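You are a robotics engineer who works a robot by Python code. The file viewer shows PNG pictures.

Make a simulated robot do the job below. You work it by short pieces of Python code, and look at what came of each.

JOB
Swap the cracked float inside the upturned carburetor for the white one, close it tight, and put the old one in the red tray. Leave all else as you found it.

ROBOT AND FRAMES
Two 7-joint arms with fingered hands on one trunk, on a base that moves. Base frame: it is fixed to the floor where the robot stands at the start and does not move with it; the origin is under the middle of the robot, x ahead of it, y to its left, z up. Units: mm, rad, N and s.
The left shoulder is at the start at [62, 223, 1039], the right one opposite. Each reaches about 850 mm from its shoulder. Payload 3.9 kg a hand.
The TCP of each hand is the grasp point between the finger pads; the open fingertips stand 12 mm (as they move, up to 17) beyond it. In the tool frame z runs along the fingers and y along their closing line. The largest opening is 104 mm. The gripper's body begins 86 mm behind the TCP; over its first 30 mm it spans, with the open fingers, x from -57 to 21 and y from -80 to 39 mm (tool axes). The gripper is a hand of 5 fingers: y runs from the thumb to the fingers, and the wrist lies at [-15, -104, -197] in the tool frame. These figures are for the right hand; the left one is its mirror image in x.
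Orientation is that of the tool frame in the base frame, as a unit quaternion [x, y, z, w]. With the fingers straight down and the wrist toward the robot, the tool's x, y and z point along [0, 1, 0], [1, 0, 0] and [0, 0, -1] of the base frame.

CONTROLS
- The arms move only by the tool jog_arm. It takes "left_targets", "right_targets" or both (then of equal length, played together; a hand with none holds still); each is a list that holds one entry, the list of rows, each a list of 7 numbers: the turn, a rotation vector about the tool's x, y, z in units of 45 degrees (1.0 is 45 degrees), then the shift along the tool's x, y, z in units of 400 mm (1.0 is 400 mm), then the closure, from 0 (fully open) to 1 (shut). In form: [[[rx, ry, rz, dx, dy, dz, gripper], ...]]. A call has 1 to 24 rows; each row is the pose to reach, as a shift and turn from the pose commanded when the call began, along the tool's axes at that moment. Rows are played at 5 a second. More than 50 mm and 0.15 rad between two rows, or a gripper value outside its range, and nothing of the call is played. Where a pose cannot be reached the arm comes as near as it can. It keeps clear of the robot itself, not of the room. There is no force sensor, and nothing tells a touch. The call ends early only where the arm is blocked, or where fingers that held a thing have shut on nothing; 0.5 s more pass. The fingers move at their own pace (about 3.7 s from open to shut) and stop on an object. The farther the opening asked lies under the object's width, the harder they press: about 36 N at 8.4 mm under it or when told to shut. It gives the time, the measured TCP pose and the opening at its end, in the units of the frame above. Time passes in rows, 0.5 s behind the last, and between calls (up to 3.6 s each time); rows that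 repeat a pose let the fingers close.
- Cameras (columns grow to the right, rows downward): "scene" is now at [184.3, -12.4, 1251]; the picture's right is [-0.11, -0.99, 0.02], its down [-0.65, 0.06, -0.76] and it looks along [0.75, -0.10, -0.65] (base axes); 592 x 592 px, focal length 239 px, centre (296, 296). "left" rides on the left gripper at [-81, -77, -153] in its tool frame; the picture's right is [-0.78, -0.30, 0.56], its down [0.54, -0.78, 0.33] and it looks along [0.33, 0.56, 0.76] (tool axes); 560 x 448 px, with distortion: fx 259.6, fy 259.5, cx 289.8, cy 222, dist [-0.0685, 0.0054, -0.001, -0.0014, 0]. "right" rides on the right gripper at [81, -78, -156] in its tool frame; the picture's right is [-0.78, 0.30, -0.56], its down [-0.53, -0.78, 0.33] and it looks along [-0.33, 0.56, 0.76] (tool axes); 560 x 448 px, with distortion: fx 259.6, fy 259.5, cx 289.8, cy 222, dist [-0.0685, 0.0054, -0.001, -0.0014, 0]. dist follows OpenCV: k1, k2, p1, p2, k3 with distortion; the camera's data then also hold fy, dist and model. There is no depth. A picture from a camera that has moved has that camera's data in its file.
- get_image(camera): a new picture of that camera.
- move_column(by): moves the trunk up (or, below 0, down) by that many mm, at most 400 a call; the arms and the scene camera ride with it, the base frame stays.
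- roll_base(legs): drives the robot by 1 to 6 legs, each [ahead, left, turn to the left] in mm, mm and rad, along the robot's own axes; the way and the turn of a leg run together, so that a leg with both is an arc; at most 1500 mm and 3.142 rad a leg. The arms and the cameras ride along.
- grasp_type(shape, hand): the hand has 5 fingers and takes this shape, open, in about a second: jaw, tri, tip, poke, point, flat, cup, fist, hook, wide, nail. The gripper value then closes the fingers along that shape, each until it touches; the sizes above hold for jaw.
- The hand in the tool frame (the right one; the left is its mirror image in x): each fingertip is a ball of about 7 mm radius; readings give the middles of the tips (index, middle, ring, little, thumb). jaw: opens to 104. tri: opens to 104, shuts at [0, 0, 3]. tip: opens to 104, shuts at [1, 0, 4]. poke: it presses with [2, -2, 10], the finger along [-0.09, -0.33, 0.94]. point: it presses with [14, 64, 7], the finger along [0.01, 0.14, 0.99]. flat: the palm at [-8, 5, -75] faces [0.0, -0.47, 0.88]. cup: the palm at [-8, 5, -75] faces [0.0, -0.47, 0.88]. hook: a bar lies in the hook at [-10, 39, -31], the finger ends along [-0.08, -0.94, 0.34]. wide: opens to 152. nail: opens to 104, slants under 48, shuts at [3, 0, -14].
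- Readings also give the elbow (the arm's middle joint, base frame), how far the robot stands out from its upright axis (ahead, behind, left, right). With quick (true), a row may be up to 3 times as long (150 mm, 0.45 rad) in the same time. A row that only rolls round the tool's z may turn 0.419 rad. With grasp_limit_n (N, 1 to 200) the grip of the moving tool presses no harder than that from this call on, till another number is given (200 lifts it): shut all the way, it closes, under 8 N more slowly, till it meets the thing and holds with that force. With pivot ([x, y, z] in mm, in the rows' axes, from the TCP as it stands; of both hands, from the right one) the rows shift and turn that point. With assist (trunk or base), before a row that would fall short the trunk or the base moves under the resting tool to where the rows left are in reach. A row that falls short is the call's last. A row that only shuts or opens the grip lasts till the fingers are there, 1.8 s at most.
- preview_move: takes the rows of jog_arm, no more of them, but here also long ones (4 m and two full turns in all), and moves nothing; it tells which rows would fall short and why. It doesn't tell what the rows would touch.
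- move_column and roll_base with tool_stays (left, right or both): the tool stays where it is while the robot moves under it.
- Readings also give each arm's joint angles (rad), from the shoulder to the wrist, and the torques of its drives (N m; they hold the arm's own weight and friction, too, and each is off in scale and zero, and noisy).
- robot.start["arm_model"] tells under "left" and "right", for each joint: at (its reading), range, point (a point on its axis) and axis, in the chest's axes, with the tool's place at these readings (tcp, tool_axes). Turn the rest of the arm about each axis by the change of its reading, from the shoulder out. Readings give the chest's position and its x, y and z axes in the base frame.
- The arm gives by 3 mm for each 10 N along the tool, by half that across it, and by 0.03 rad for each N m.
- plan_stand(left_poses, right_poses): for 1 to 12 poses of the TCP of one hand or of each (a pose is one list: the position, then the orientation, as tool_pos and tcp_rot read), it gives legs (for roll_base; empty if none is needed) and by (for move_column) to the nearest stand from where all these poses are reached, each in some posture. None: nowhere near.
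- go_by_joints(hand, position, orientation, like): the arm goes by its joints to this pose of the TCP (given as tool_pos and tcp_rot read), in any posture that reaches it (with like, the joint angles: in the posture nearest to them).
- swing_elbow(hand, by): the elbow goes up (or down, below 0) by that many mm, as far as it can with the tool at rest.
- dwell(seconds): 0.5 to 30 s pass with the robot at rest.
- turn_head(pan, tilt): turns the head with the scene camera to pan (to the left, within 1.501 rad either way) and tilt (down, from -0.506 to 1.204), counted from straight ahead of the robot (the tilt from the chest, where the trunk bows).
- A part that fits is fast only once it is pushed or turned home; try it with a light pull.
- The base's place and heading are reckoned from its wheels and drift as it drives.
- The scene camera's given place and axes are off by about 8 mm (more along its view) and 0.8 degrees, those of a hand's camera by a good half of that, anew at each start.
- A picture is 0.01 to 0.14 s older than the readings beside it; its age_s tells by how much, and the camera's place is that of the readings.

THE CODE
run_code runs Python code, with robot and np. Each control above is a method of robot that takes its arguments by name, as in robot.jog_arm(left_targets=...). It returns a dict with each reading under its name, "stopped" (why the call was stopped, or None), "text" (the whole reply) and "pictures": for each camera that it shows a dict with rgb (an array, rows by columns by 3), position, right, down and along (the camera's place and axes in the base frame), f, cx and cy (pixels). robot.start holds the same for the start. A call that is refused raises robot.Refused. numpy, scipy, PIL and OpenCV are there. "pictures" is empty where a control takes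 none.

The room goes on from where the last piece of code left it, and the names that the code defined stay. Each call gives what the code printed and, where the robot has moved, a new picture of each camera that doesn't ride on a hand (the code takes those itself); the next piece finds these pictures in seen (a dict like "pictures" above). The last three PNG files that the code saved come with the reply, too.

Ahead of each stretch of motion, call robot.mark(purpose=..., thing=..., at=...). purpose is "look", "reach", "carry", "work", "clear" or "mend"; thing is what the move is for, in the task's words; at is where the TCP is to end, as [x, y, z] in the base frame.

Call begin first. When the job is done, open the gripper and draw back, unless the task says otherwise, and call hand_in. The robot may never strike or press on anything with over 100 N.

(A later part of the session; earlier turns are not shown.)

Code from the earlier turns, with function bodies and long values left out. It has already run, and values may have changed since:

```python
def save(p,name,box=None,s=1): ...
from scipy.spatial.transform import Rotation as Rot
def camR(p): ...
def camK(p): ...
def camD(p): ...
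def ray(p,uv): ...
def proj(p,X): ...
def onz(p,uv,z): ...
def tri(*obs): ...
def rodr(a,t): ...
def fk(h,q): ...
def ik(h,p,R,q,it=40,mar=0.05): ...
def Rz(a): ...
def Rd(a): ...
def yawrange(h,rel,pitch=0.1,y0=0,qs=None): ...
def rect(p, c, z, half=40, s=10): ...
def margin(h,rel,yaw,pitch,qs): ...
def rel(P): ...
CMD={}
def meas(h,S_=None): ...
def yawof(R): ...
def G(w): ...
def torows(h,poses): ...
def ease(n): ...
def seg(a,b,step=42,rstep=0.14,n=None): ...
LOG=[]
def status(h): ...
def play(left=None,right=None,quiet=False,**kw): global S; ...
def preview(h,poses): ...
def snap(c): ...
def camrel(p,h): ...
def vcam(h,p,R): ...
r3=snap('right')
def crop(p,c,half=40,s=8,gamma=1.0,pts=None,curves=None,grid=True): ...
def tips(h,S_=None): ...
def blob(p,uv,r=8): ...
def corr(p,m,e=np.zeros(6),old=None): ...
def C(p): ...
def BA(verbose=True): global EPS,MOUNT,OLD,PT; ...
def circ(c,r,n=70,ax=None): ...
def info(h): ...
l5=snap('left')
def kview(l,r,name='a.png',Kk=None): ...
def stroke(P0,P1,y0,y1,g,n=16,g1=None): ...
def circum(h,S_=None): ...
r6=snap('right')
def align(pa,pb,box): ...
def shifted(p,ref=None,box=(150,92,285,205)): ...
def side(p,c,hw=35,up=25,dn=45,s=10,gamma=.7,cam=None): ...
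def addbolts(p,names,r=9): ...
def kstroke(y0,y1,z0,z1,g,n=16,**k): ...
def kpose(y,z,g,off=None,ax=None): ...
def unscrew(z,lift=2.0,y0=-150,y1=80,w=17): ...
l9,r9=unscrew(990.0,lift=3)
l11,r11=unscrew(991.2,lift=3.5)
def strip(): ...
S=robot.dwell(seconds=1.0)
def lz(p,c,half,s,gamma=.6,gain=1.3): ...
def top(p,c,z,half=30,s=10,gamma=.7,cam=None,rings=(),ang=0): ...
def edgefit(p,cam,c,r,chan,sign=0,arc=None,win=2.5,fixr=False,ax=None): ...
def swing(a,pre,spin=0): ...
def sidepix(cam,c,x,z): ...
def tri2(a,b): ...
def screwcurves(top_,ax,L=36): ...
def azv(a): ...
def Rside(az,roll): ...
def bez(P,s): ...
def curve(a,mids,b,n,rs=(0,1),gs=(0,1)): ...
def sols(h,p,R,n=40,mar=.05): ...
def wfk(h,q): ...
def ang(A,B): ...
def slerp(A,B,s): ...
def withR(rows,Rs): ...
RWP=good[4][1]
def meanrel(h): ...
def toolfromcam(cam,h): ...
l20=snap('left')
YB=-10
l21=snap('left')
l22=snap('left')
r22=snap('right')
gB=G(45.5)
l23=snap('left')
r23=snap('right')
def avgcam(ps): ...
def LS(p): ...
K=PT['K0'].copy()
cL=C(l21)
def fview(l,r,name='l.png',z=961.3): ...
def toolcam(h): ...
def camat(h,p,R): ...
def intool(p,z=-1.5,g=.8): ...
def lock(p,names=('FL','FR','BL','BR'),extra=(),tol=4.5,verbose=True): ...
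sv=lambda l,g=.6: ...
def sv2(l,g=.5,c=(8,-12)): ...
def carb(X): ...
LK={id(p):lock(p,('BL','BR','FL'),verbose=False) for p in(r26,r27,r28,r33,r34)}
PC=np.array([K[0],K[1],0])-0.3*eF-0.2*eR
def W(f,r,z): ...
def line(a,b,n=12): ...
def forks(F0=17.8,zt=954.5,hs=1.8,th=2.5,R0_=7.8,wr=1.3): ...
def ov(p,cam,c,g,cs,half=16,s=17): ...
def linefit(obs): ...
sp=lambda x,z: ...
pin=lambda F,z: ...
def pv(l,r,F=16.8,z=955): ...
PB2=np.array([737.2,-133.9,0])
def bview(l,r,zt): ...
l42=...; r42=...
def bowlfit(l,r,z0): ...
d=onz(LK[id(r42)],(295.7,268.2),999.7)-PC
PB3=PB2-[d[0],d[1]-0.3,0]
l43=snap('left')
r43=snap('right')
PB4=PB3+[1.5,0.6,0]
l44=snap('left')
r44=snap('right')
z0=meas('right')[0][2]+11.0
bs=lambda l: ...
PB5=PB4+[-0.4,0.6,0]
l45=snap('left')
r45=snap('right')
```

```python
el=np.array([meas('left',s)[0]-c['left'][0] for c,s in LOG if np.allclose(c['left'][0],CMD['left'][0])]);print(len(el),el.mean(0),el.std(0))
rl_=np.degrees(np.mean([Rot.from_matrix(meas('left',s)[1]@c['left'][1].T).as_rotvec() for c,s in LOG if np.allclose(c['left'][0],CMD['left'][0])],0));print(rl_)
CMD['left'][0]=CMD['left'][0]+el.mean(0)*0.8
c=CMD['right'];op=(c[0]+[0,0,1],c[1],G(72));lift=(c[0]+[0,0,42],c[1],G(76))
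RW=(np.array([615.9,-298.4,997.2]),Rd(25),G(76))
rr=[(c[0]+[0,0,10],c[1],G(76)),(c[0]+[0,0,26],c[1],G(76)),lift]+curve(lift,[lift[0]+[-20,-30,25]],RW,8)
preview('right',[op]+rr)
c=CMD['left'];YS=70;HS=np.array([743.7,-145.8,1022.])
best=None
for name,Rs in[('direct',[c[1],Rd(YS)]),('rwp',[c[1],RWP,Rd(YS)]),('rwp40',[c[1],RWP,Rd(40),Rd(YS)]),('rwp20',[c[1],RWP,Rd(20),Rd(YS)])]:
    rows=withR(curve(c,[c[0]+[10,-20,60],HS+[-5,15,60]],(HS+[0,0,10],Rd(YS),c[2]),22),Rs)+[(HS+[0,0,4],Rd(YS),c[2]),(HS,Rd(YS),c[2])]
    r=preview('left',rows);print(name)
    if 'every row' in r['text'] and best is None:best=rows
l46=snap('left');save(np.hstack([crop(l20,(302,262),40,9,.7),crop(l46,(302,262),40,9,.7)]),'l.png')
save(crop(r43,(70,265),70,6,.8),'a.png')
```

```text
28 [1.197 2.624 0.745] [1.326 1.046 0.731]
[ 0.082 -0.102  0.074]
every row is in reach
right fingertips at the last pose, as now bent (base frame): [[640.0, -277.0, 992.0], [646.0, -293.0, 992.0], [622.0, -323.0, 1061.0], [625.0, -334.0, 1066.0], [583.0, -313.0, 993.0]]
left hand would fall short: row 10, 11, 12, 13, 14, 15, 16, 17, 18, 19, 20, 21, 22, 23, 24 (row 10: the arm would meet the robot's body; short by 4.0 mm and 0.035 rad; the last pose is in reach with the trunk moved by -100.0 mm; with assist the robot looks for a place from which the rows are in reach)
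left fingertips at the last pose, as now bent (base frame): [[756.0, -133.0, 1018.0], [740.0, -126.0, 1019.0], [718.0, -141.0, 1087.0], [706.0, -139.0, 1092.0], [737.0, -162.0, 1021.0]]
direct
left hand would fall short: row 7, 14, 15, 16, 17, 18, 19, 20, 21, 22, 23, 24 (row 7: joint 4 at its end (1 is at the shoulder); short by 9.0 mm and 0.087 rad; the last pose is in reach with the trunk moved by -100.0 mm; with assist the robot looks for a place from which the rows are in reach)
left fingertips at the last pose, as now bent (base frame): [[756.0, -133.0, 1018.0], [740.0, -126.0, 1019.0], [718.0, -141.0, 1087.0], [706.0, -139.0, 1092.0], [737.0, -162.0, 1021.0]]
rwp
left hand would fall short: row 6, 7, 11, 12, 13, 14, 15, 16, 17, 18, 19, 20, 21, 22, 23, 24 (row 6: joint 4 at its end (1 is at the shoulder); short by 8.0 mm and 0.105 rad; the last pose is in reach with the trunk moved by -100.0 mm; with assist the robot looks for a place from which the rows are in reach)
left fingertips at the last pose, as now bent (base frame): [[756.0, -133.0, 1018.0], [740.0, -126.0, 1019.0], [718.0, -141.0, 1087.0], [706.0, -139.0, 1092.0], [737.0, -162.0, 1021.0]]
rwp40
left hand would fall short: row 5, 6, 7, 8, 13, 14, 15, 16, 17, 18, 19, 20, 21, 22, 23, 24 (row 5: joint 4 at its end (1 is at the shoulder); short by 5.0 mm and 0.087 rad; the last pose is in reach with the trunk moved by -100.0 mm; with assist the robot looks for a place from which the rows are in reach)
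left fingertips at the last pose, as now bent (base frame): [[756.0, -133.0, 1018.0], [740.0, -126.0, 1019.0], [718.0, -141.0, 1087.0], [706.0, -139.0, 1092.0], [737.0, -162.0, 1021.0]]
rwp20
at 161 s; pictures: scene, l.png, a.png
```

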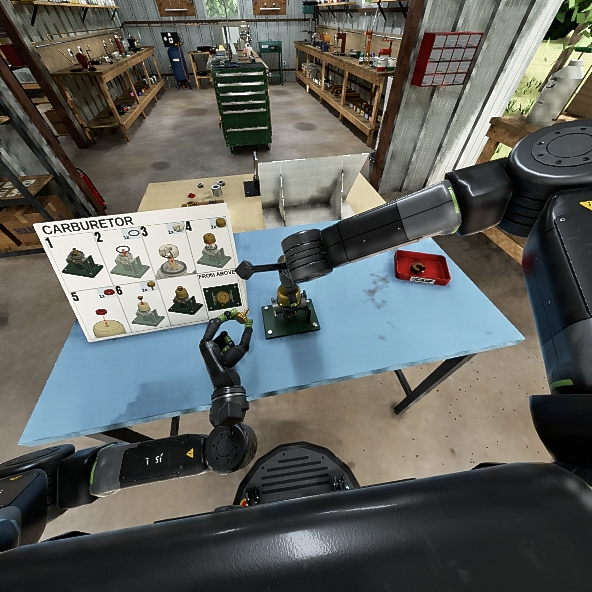

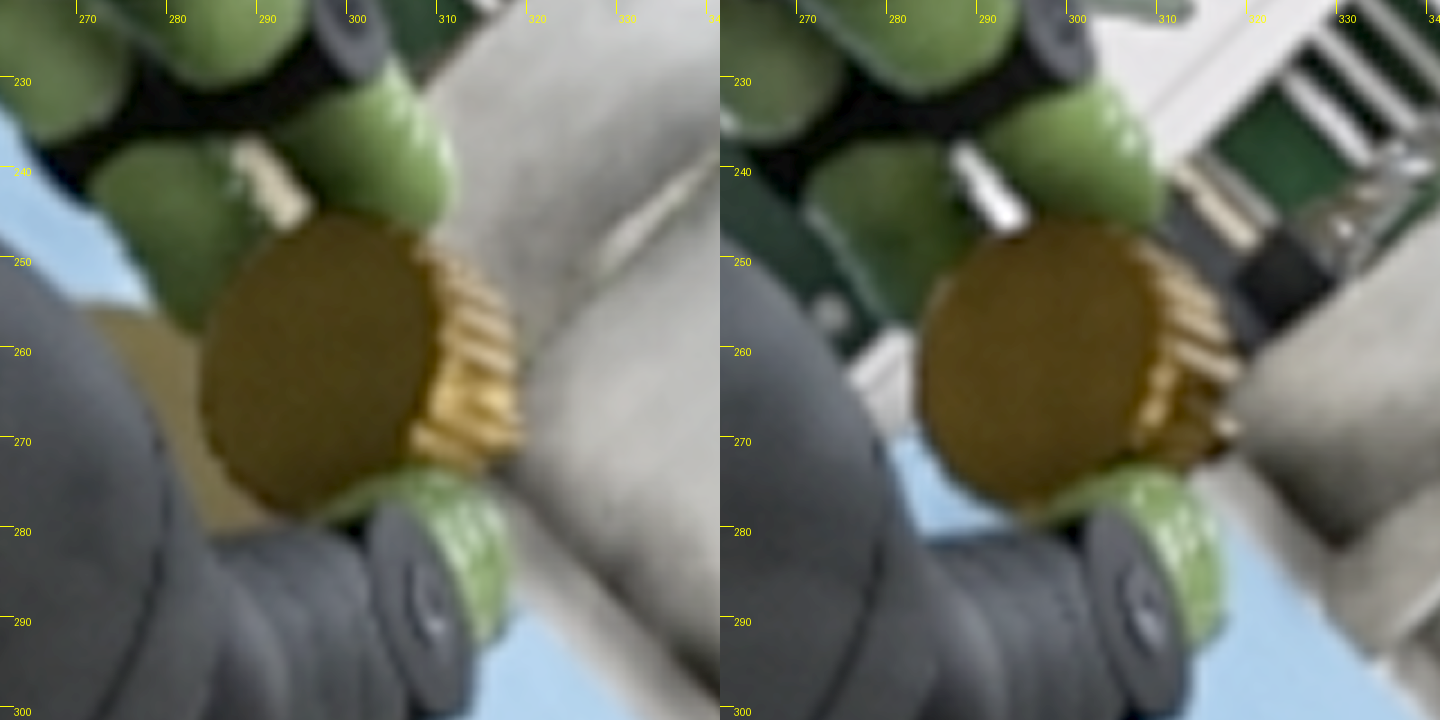

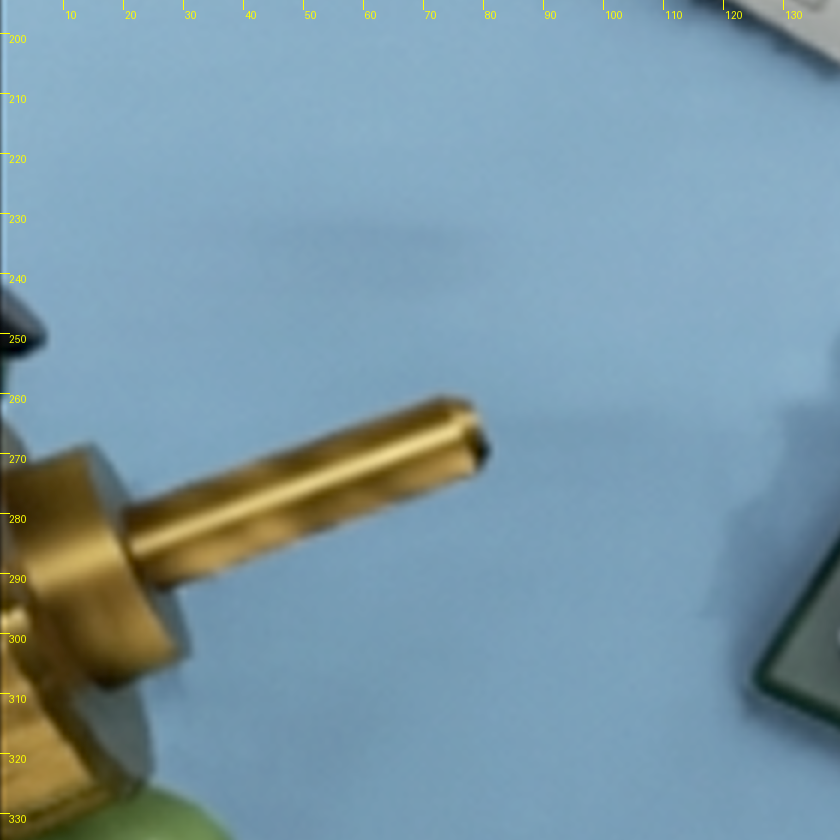

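```python
robot.mark(purpose='clear',thing='float bowl',at=[616,-298,997])
play(right=[op]*2+rr);info('right');print(S['right_elbow'])
l47=snap('left');r47=snap('right')
save(np.hstack([bs(l21),bs(l47),side(shifted(r47),[PC[0],PC[1],960],hw=38,up=38,dn=28,s=8,gamma=.6,cam=C(r3))]),'l.png')
c=CMD['left'];best=None
for name,Rs in[('direct',[c[1],Rd(YS)]),('rwp',[c[1],RWP,Rd(YS)]),('40',[c[1],Rd(40),Rd(YS)]),('rwp40',[c[1],RWP,Rd(40),Rd(YS)])]:
    rows=withR(curve(c,[c[0]+[40,-50,50],HS+[0,0,50]],(HS+[0,0,10],Rd(YS),c[2]),22),Rs)+[(HS+[0,0,4],Rd(YS),c[2]),(HS,Rd(YS),c[2])]
    print(name);r=preview('left',rows)
    if 'every row' in r['text'] and best is None:best=rows
```

```text
right t 164.5 pos [ 615.2 -297.4  995.2] err [-0.7  1.  -2. ] yaw 25.1 rerr [ 0.07 -0.32  0.07] w 76.2 stopped None
[[8.9, 45.4, 4.4], [-8.0, 45.0, 3.7]] [-0.1, -45.9, 2.8] [2.079, 1.255, -2.143, 2.255, -1.759, 0.778, -2.756] [9.33, -2.94, 5.53, -1.19, -0.28, -0.59, -0.14]
[285.7, -532.7, 1245.6]
direct
left hand would fall short: row 11, 12, 13, 14, 15, 16, 17, 18, 19, 20, 21, 22, 23, 24 (row 11: the arm would meet the robot's body; short by 8.0 mm and 0.07 rad; another posture of the arm reaches the last pose; with assist the robot looks for a place from which the rows are in reach)
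left fingertips at the last pose, as now bent (base frame): [[756.0, -133.0, 1018.0], [740.0, -126.0, 1019.0], [718.0, -141.0, 1087.0], [706.0, -139.0, 1092.0], [737.0, -162.0, 1021.0]]
rwp
every row is in reach
left fingertips at the last pose, as now bent (base frame): [[756.0, -133.0, 1018.0], [740.0, -126.0, 1019.0], [718.0, -141.0, 1087.0], [706.0, -139.0, 1092.0], [737.0, -162.0, 1021.0]]
40
left hand would fall short: row 10, 11, 12, 13, 14, 15, 16, 17, 18, 19, 20, 21, 22, 23, 24 (row 10: the arm would meet the robot's body; short by 4.0 mm and 0.052 rad; another posture of the arm reaches the last pose; with assist the robot looks for a place from which the rows are in reach)
left fingertips at the last pose, as now bent (base frame): [[756.0, -133.0, 1018.0], [740.0, -126.0, 1019.0], [718.0, -141.0, 1087.0], [706.0, -139.0, 1092.0], [737.0, -162.0, 1021.0]]
rwp40
every row is in reach
left fingertips at the last pose, as now bent (base frame): [[756.0, -133.0, 1018.0], [740.0, -126.0, 1019.0], [718.0, -141.0, 1087.0], [706.0, -139.0, 1092.0], [737.0, -162.0, 1021.0]]
at 165 s; pictures: scene, l.png
```

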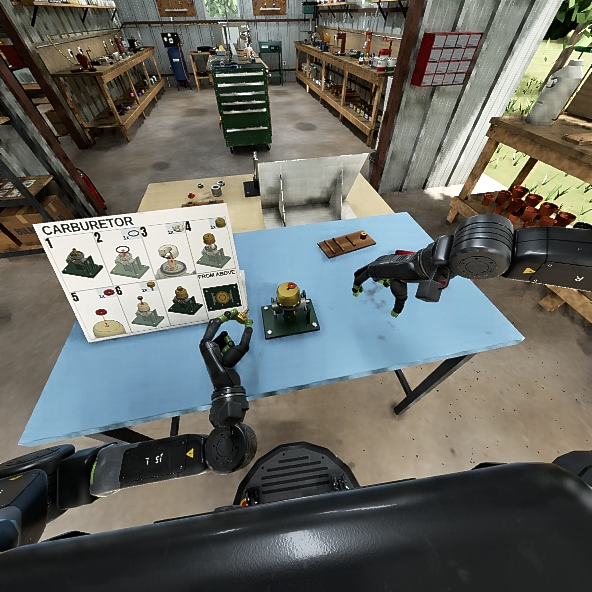

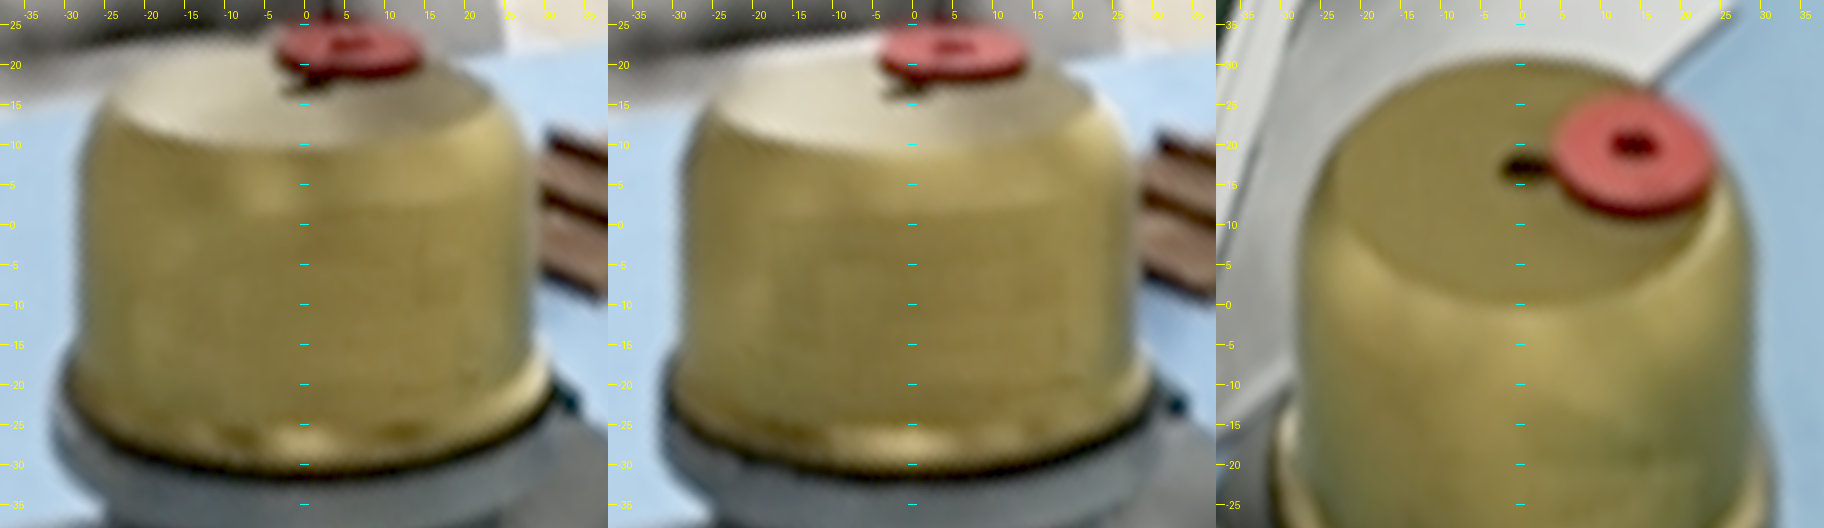

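```python
g_=CMD['left'][2]
r=preview('left',best[1::2]+[(np.array([737,-133.8,996]),Rd(y),g_) for y in(70,0,-70,-150,-70,0,80)])
if 'every row' in r['text']:
    robot.mark(purpose='carry',thing='thumb screw (through the washer into the bowl)',at=[737,-134,996])
    play(left=best);info('left');print(S['left_elbow'])
    l48=snap('left');r48=snap('right');cr=C(r3)
    cl=lock(l48,('BL','BR','FR'));W1=PT['W1'].copy();print(W1)
    save(np.hstack([side(shifted(r48),W1,hw=30,up=52,dn=14,s=12,cam=cr),side(l48,W1,hw=30,up=52,dn=14,s=12,cam=cl)]),'l.png')
    save(np.hstack([l48['rgb'],r48['rgb']]),'a.png',s=1.5)
```

```text
every row is in reach
left fingertips at the last pose, as now bent (base frame): [[747.0, -119.0, 992.0], [730.0, -115.0, 993.0], [710.0, -134.0, 1061.0], [698.0, -133.0, 1066.0], [733.0, -151.0, 994.0]]
left t 171.5 pos [ 742.4 -145.9 1022. ] err [-1.3 -0.1  0. ] yaw 70.0 rerr [-0.27 -0.19 -0.04] w 21.5 stopped None
[[-8.6, 16.5, 4.3], [7.8, 17.8, 4.0]] [-0.8, -16.9, 3.1] [1.81, -0.215, -1.826, 1.066, 1.611, -1.993, 2.655] [16.02, 1.48, 4.64, -3.51, -0.48, -0.81, -0.16]
[643.5, 63.2, 1261.7]
lock 3 [-0.1 -0.2  0.1  0.2 -0.7 -0.1]
[ 743.945 -145.563  979.703]
at 171 s; pictures: scene, l.png, a.png
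```

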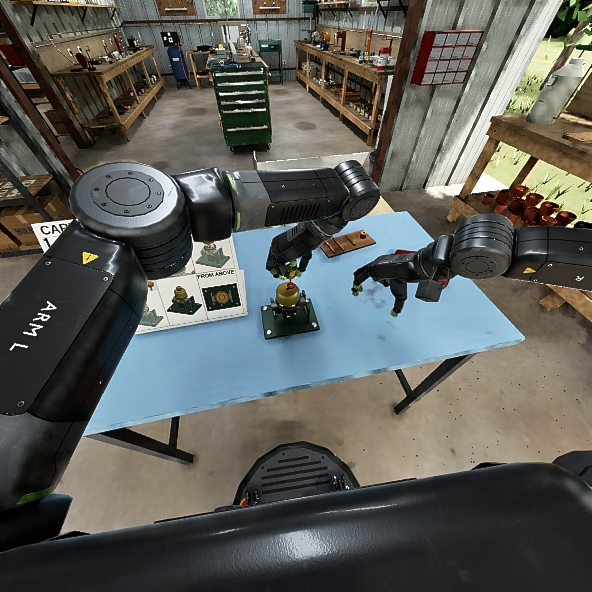

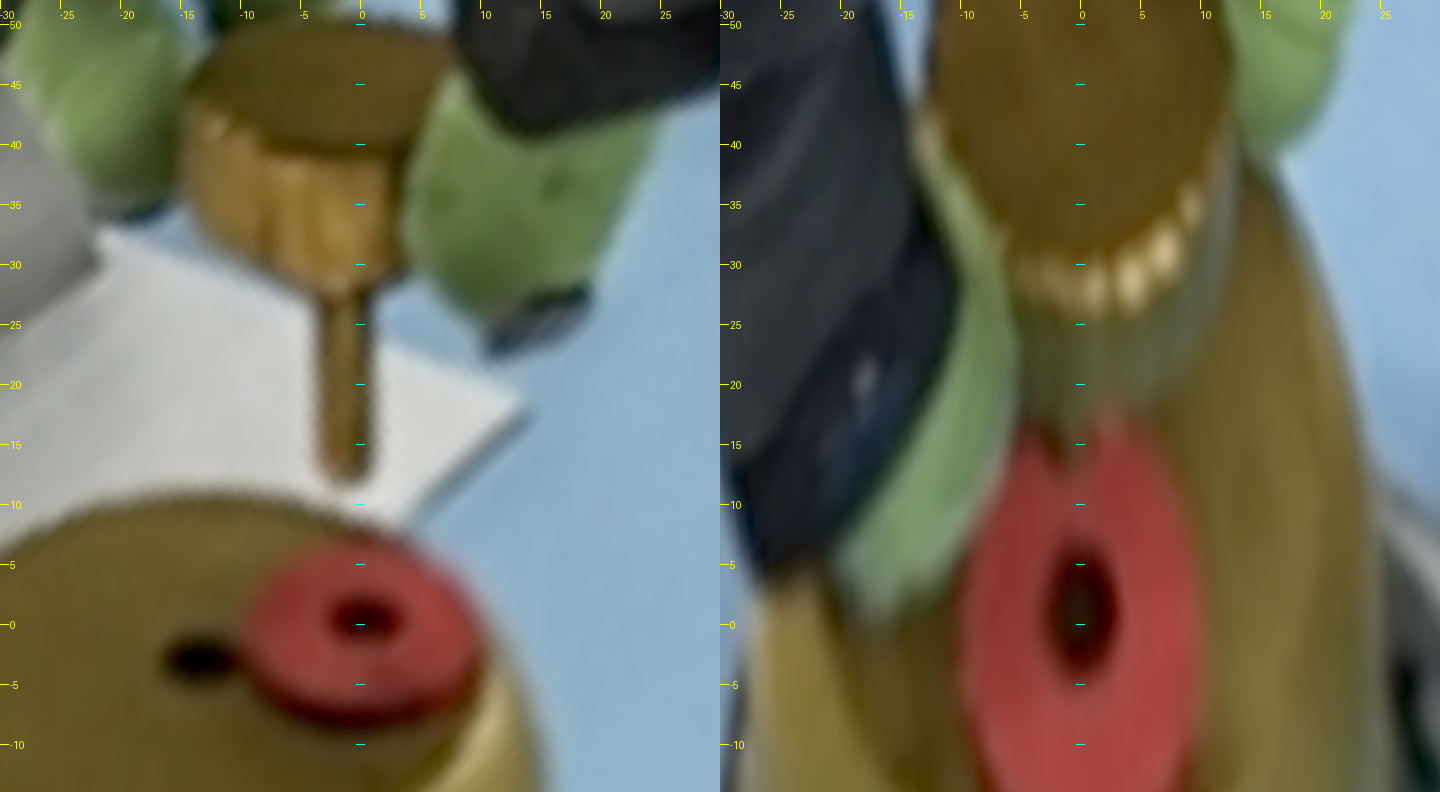

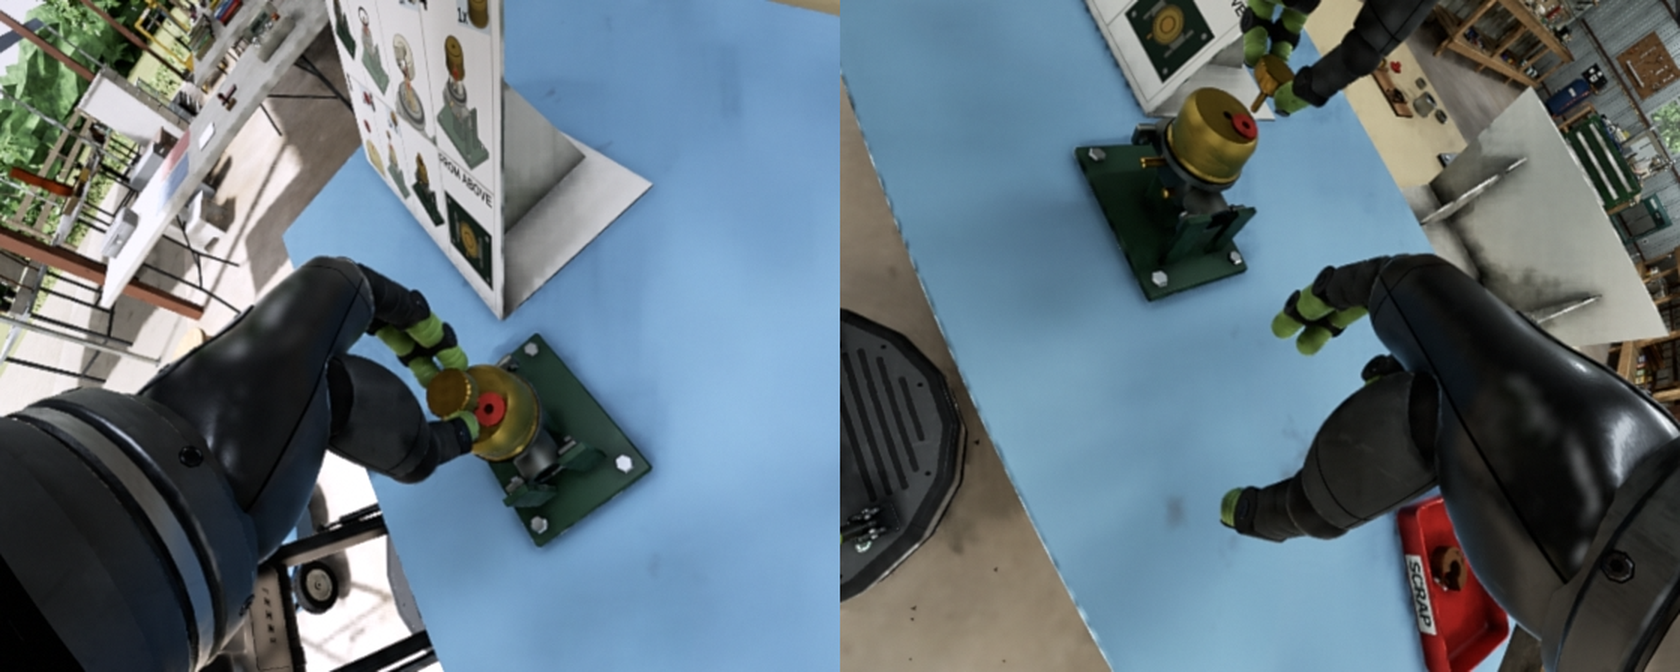

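```python
def evec(cam,c):
    e=np.cross(np.array(c)-cam['position'],[0,0,1]);return e/np.linalg.norm(e)
def dxy(a,b,c):
    x=np.linalg.solve(np.array([evec(cr,c)[:2],evec(cl,c)[:2]]),[a,b]);return np.array([x[0],x[1],0])
def lmove(*ds,g=None):
    c=CMD['left'];play(left=[(c[0]+np.array(d,float),c[1],c[2] if g is None else g) for d in ds]);info('left')
def sview(c,up=30,dn=14,hw=22,s=16):
    global cl
    l=snap('left');r=snap('right');cl=lock(l,('BL','BR','FR','FL'));print('tool',toolfromcam(cl,'left')[0])
    save(np.hstack([side(shifted(r),c,hw=hw,up=up,dn=dn,s=s,cam=cr,gamma=.6),side(l,c,hw=hw,up=up,dn=dn,s=s,cam=cl,gamma=.6)]),'l.png');return l,r
d=dxy(1.7,0.7,W1);print(d)
lmove(d*.6+[0,0,-2.5],d+[0,0,-6.5],d+[0,0,-9.5])
l49,r49=sview(W1)
```

```text
[ 1.276 -1.265  0.   ]
left t 172.5 pos [ 743.2 -147.5 1012.9] err [-1.8 -0.4  0.4] yaw 70.0 rerr [-0.13 -0.09 -0.04] w 20.8 stopped None
[[-8.6, 16.5, 4.3], [8.2, 17.7, 2.4]] [-0.8, -16.9, 3.1] [1.763, -0.22, -1.801, 1.047, 1.559, -2.005, 2.651] [15.82, 0.8, 4.6, -3.12, -0.46, -0.92, -0.19]
lock 3 [-0.4 -0.4  0.2 -0.4 -0.4  0.2]
tool [ 743.039 -146.897 1013.657]
at 172 s; pictures: scene, l.png
```

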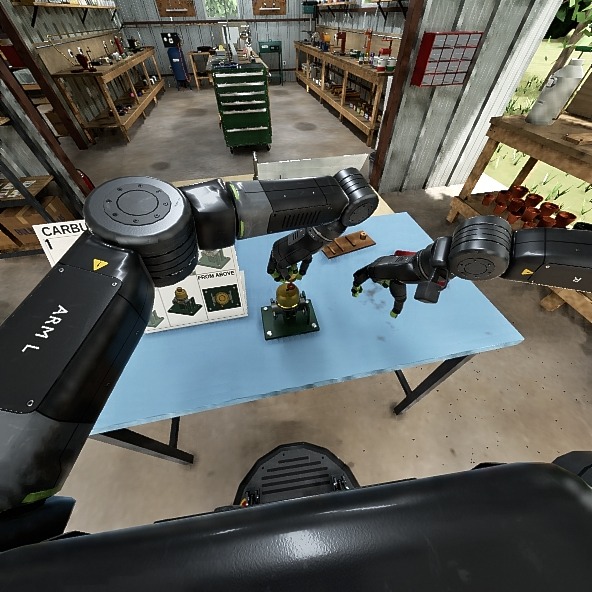

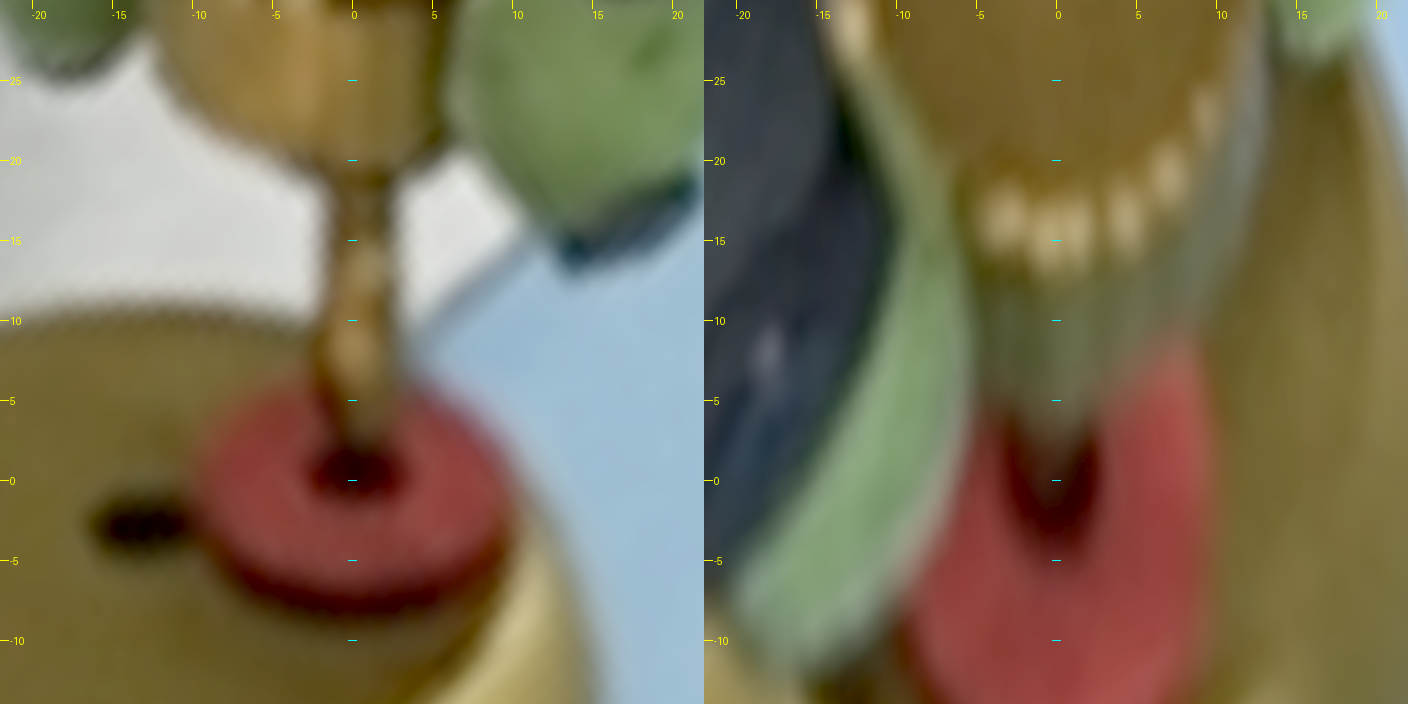

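```python
lmove([0,0,-2.5],[0,0,-4.4],[0,0,-5.5])
l50,r50=sview(W1);print(PC)
```

```text
left t 173.4 pos [ 744.8 -147.5 1006.5] err [-0.2 -0.4 -0.5] yaw 70.0 rerr [-0.13 -0.09 -0.04] w 20.8 stopped None
[[-8.6, 16.5, 4.3], [8.2, 17.7, 2.4]] [-0.8, -16.9, 3.1] [1.751, -0.222, -1.806, 1.042, 1.55, -1.997, 2.651] [16.5, 0.93, 4.94, -3.05, -0.51, -0.86, -0.21]
lock 3 [-0.7  0.1 -0.1  0.2 -0.2 -0.2]
tool [ 744.167 -147.289 1007.286]
[ 737.157 -133.561    0.   ]
at 173 s; pictures: scene, l.png
```

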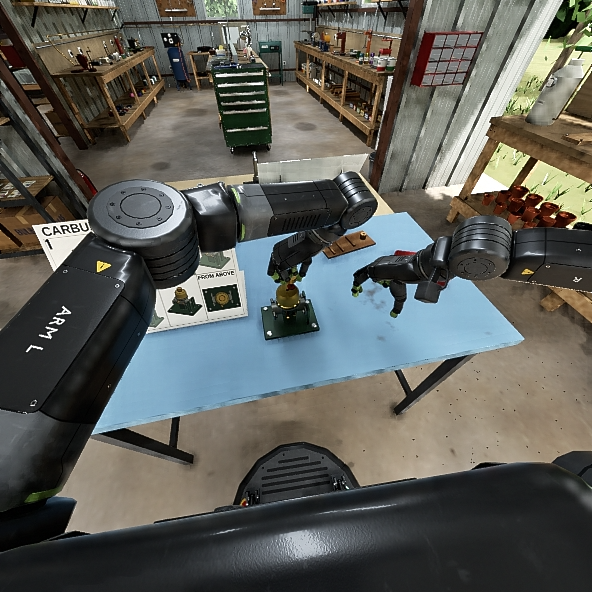

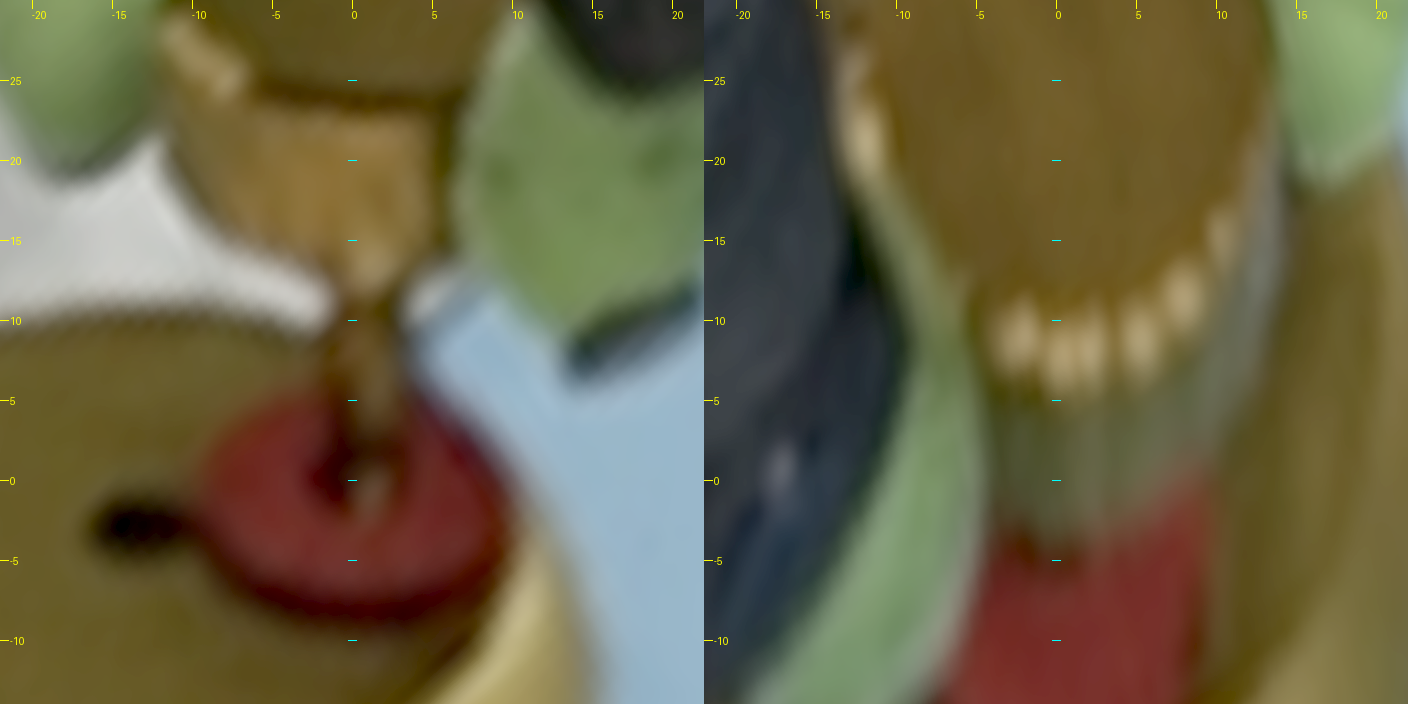

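```python
robot.mark(purpose='work',thing='washer (slide it over the hole with the tip of the screw)',at=[737,-135,1007])
d=np.array([-7.6,12.2,0]);u=np.array([0,0,.4])
lmove(d*.12+u,d*.35+u,d*.62+u,d*.86+u,d+u)
HC=np.array([PC[0],PC[1],979.7])
l51,r51=sview(HC)
```

```text
left t 174.7 pos [ 736.  -134.7 1006.8] err [-1.4  0.2 -0.6] yaw 70.0 rerr [-0.13 -0.09 -0.04] w 20.8 stopped None
[[-8.6, 16.5, 4.3], [8.2, 17.7, 2.4]] [-0.8, -16.9, 3.1] [1.754, -0.169, -1.794, 1.148, 1.562, -2.004, 2.71] [16.03, 1.53, 5.44, -2.55, -0.43, -0.89, -0.12]
lock 3 [ 0.2  0.3 -0.4 -0.5 -0.  -0. ]
tool [ 735.788 -134.373 1006.884]
at 175 s; pictures: scene, l.png
```

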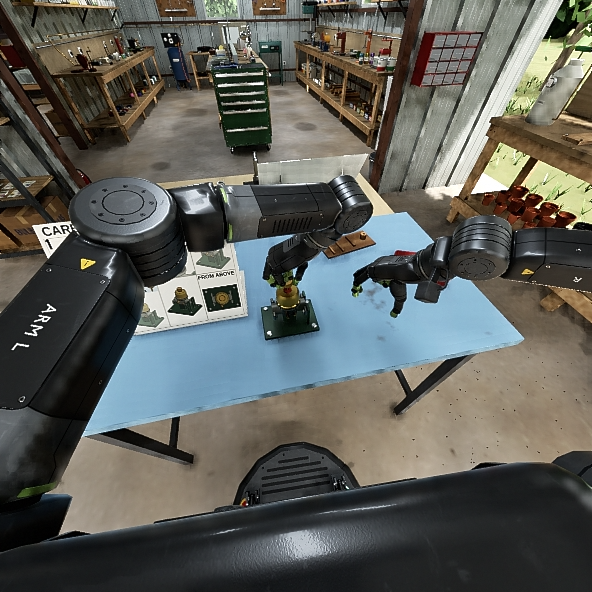

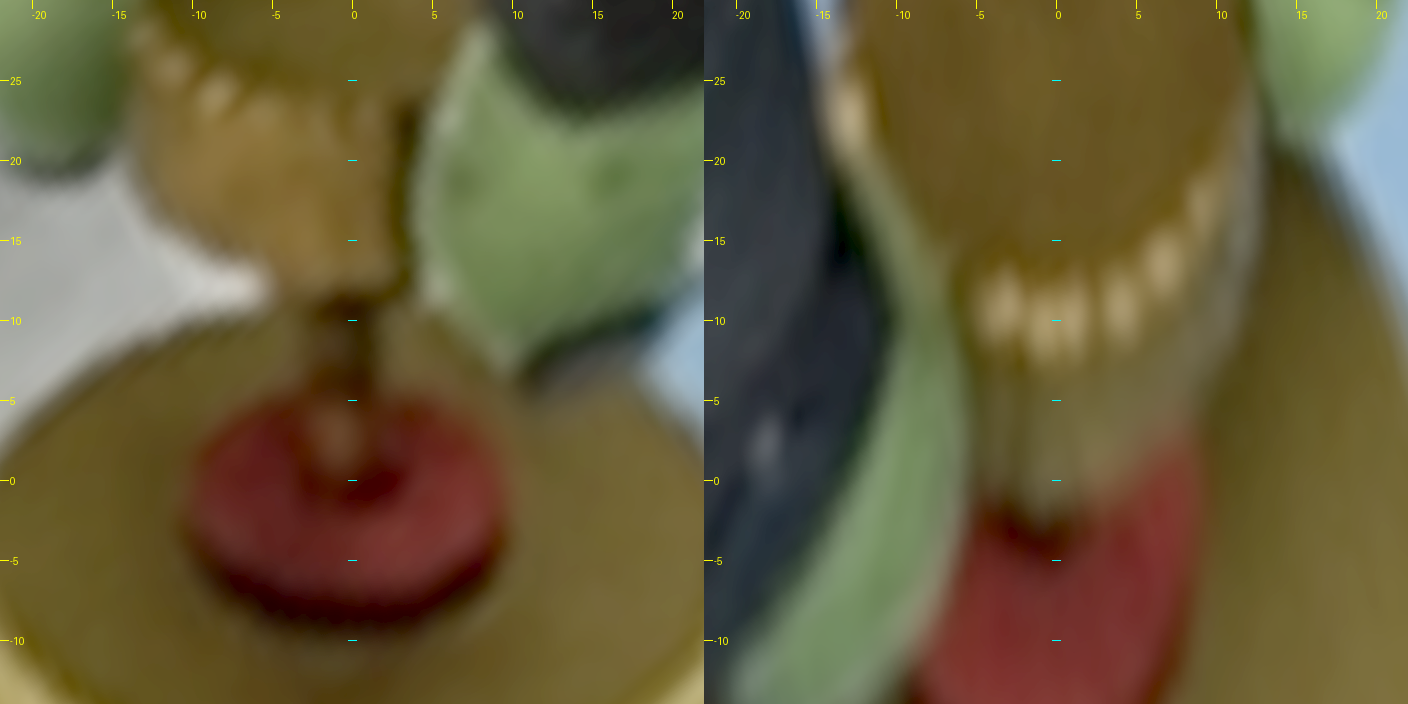

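```python
robot.mark(purpose='work',thing='thumb screw (put it in and turn it tight)',at=[737,-135,991])
d=dxy(1.0,0.6,HC);print(d)
lmove(d+[0,0,-.5],d+[0,0,-2.5],d+[0,0,-4.5],d+[0,0,-6.5])
l52,r52=sview(HC)
```

```text
[ 0.906 -0.637  0.   ]
left t 175.9 pos [ 737.7 -135.3  999.7] err [-0.6  0.2 -1.2] yaw 70.0 rerr [-0.13 -0.09 -0.04] w 21.0 stopped None
[[-8.6, 16.5, 4.3], [7.9, 18.0, 3.2]] [-0.7, -17.5, 1.8] [1.744, -0.173, -1.799, 1.141, 1.553, -1.998, 2.709] [16.15, 0.55, 5.13, -2.77, -0.49, -0.86, -0.19]
lock 3 [-0.8 -0.9 -0.3 -0.6 -0.3  1. ]
tool [ 737.089 -134.899 1000.774]
at 176 s; pictures: scene, l.png
```

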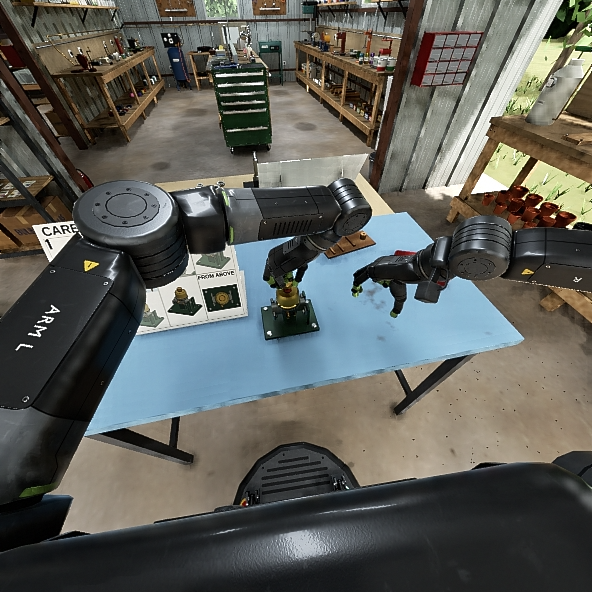

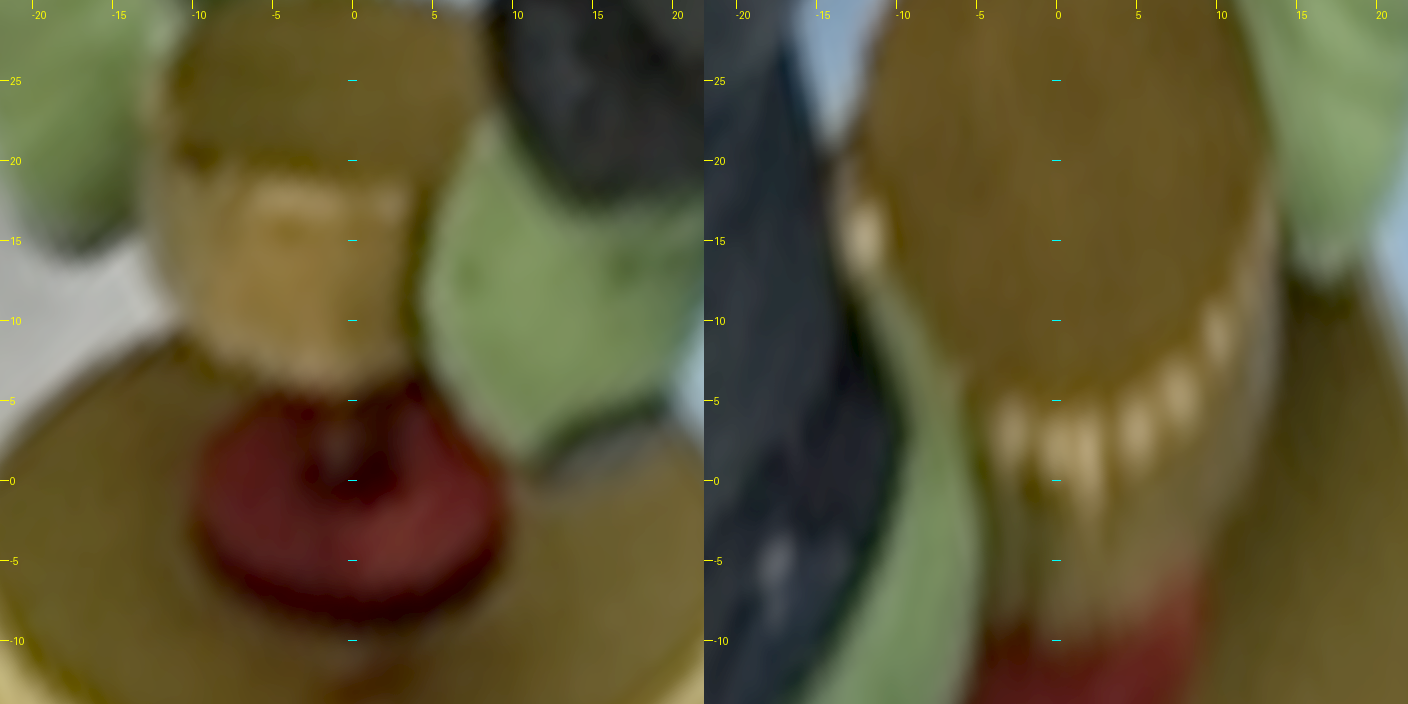

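```python
lmove([-.1,-.1,-2.5],[-.2,-.2,-5],[-.2,-.2,-7],[-.2,-.2,-8.2])
l53=snap('left');r53=snap('right');cl=lock(l53,('BL','BR','FR'));print(toolfromcam(cl,'left')[0])
RS=[r3,r6,r9,r11,r53]
def strip(n=6):save(np.hstack([side(shifted(r),K,hw=14,up=20,dn=28,s=10,cam=C(r3)) for r in RS[-n:]]),'l.png')
strip()
```

```text
left t 177.1 pos [ 737.6 -136.5  994.9] err [-0.5 -0.8  2.2] yaw 70.1 rerr [ 0.09 -0.13  0.08] w 21.6 stopped None
[[-7.6, 17.3, 4.4], [8.8, 18.8, 2.9]] [0.5, -15.4, 2.1] [1.731, -0.18, -1.805, 1.131, 1.545, -1.991, 2.709] [14.86, 0.28, 4.67, -2.65, -0.44, -0.26, -0.14]
lock 3 [-0.2 -0.3  0.4  0.8 -0.8 -1.2]
[ 737.423 -135.495  995.503]
at 177 s; pictures: scene, l.png
```

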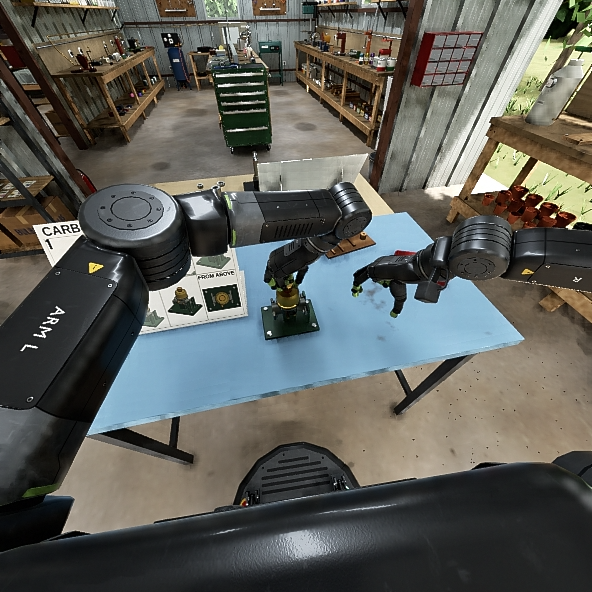

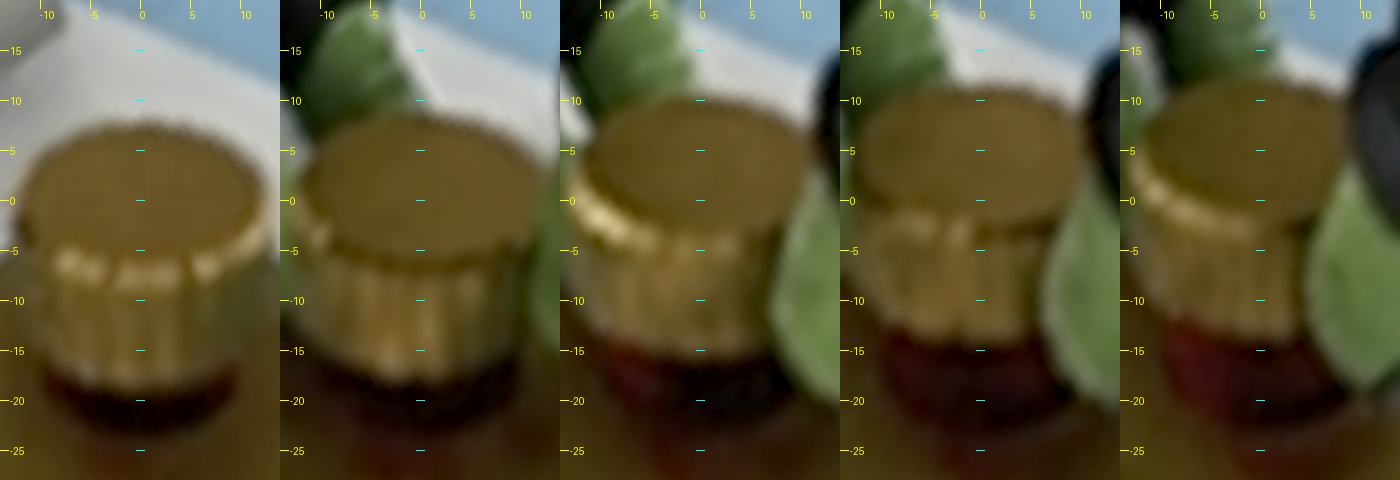

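```python
OFF=(0.5,1.5);c=CMD['left'];AX=(c[0]+c[1]@np.array([OFF[0],OFF[1],0]))[:2];print(AX,c[0])
AX2=np.array([737.9,-133.3]);z0=c[0][2]
rows=[kpose(70-220*s,z0-1.0*s,c[2],ax=AX+(AX2-AX)*s) for s in ease(17)]
play(left=rows);info('left');print(circum('left'));AX=AX2
l54=snap('left');r54=snap('right');cl=lock(l54,('BL','FL'))
save(np.hstack([crop(l5,(305,262),36,10,.6),crop(l54,(305,262),36,10,.6,curves=[proj(cl,circ(K+[0,0,4],12.5,40)),proj(cl,circ(K-[0,0,16.8],23.3,50))])]),'l.png')
```

```text
[ 738.125 -134.122] [ 738.082 -135.702  992.7  ]
left t 180.9 pos [ 738.1 -133.6  995.4] err [-0.8 -1.5  3.7] yaw -149.6 rerr [-0.16 -0.04  0.41] w 20.6 stopped None
[[-9.4, 16.5, 4.2], [9.1, 17.4, 2.9]] [-0.2, -17.1, 2.5] [1.532, 0.159, -1.473, 1.051, 2.117, -1.548, -1.473] [15.46, -0.79, 4.75, -0.73, 0.34, -0.42, -0.14]
(array([0.6, 1.2]), 18.3, array([ 737.4, -134.7,  992.2]))
lock 2 [ 0.7  0.6  0.2 -0.6]
at 181 s; pictures: scene, l.png
```

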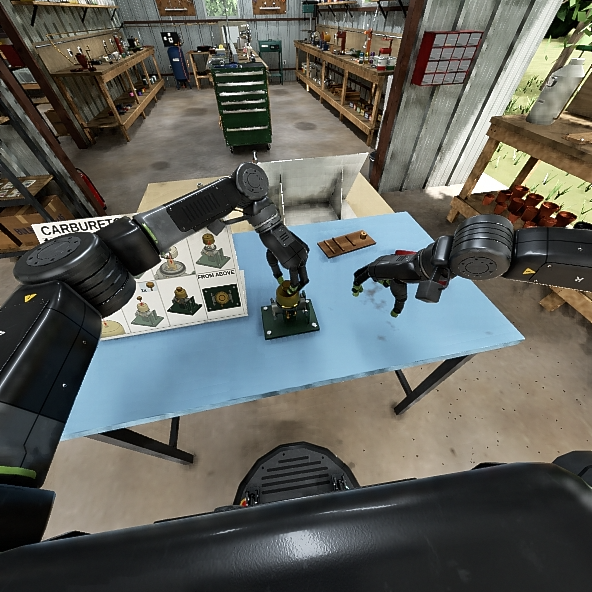

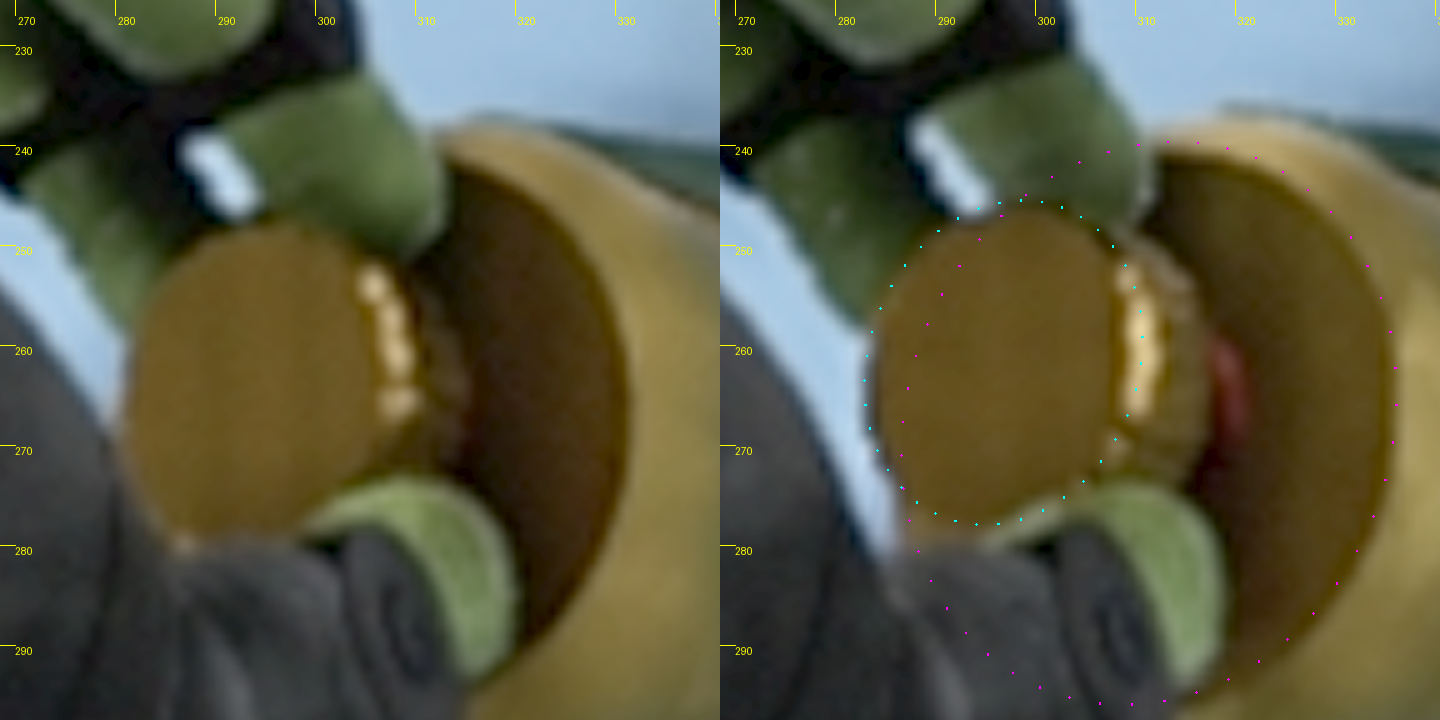

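```python
def back(z,y1=80,n=12):
    c=CMD['left'];yprev=yawof(c[1]);e=kpose(y1,z,G(38));p=c[0].copy();p[2]=z
    return [(p,c[1],G(38))]*2+stroke(p,e[0],yprev,y1,G(38),n)
c=CMD['left']
play(left=[(c[0],c[1],G(38))]+back(993.8)[1:]);info('left')
r55=snap('right');RS.append(r55);strip()
```

```text
left t 185.3 pos [ 737.5 -135.4  994.6] err [-0.6 -0.5  0.8] yaw 80.0 rerr [0.13 0.22 0.02] w 36.0 stopped None
[[-9.4, 26.2, 3.9], [7.7, 25.9, 3.9]] [1.8, -26.7, 2.8] [1.731, -0.215, -1.822, 1.019, 1.637, -2.019, 2.808] [15.69, 0.54, 4.63, -3.09, -0.48, -0.79, -0.21]
at 185 s; pictures: scene, l.png
```

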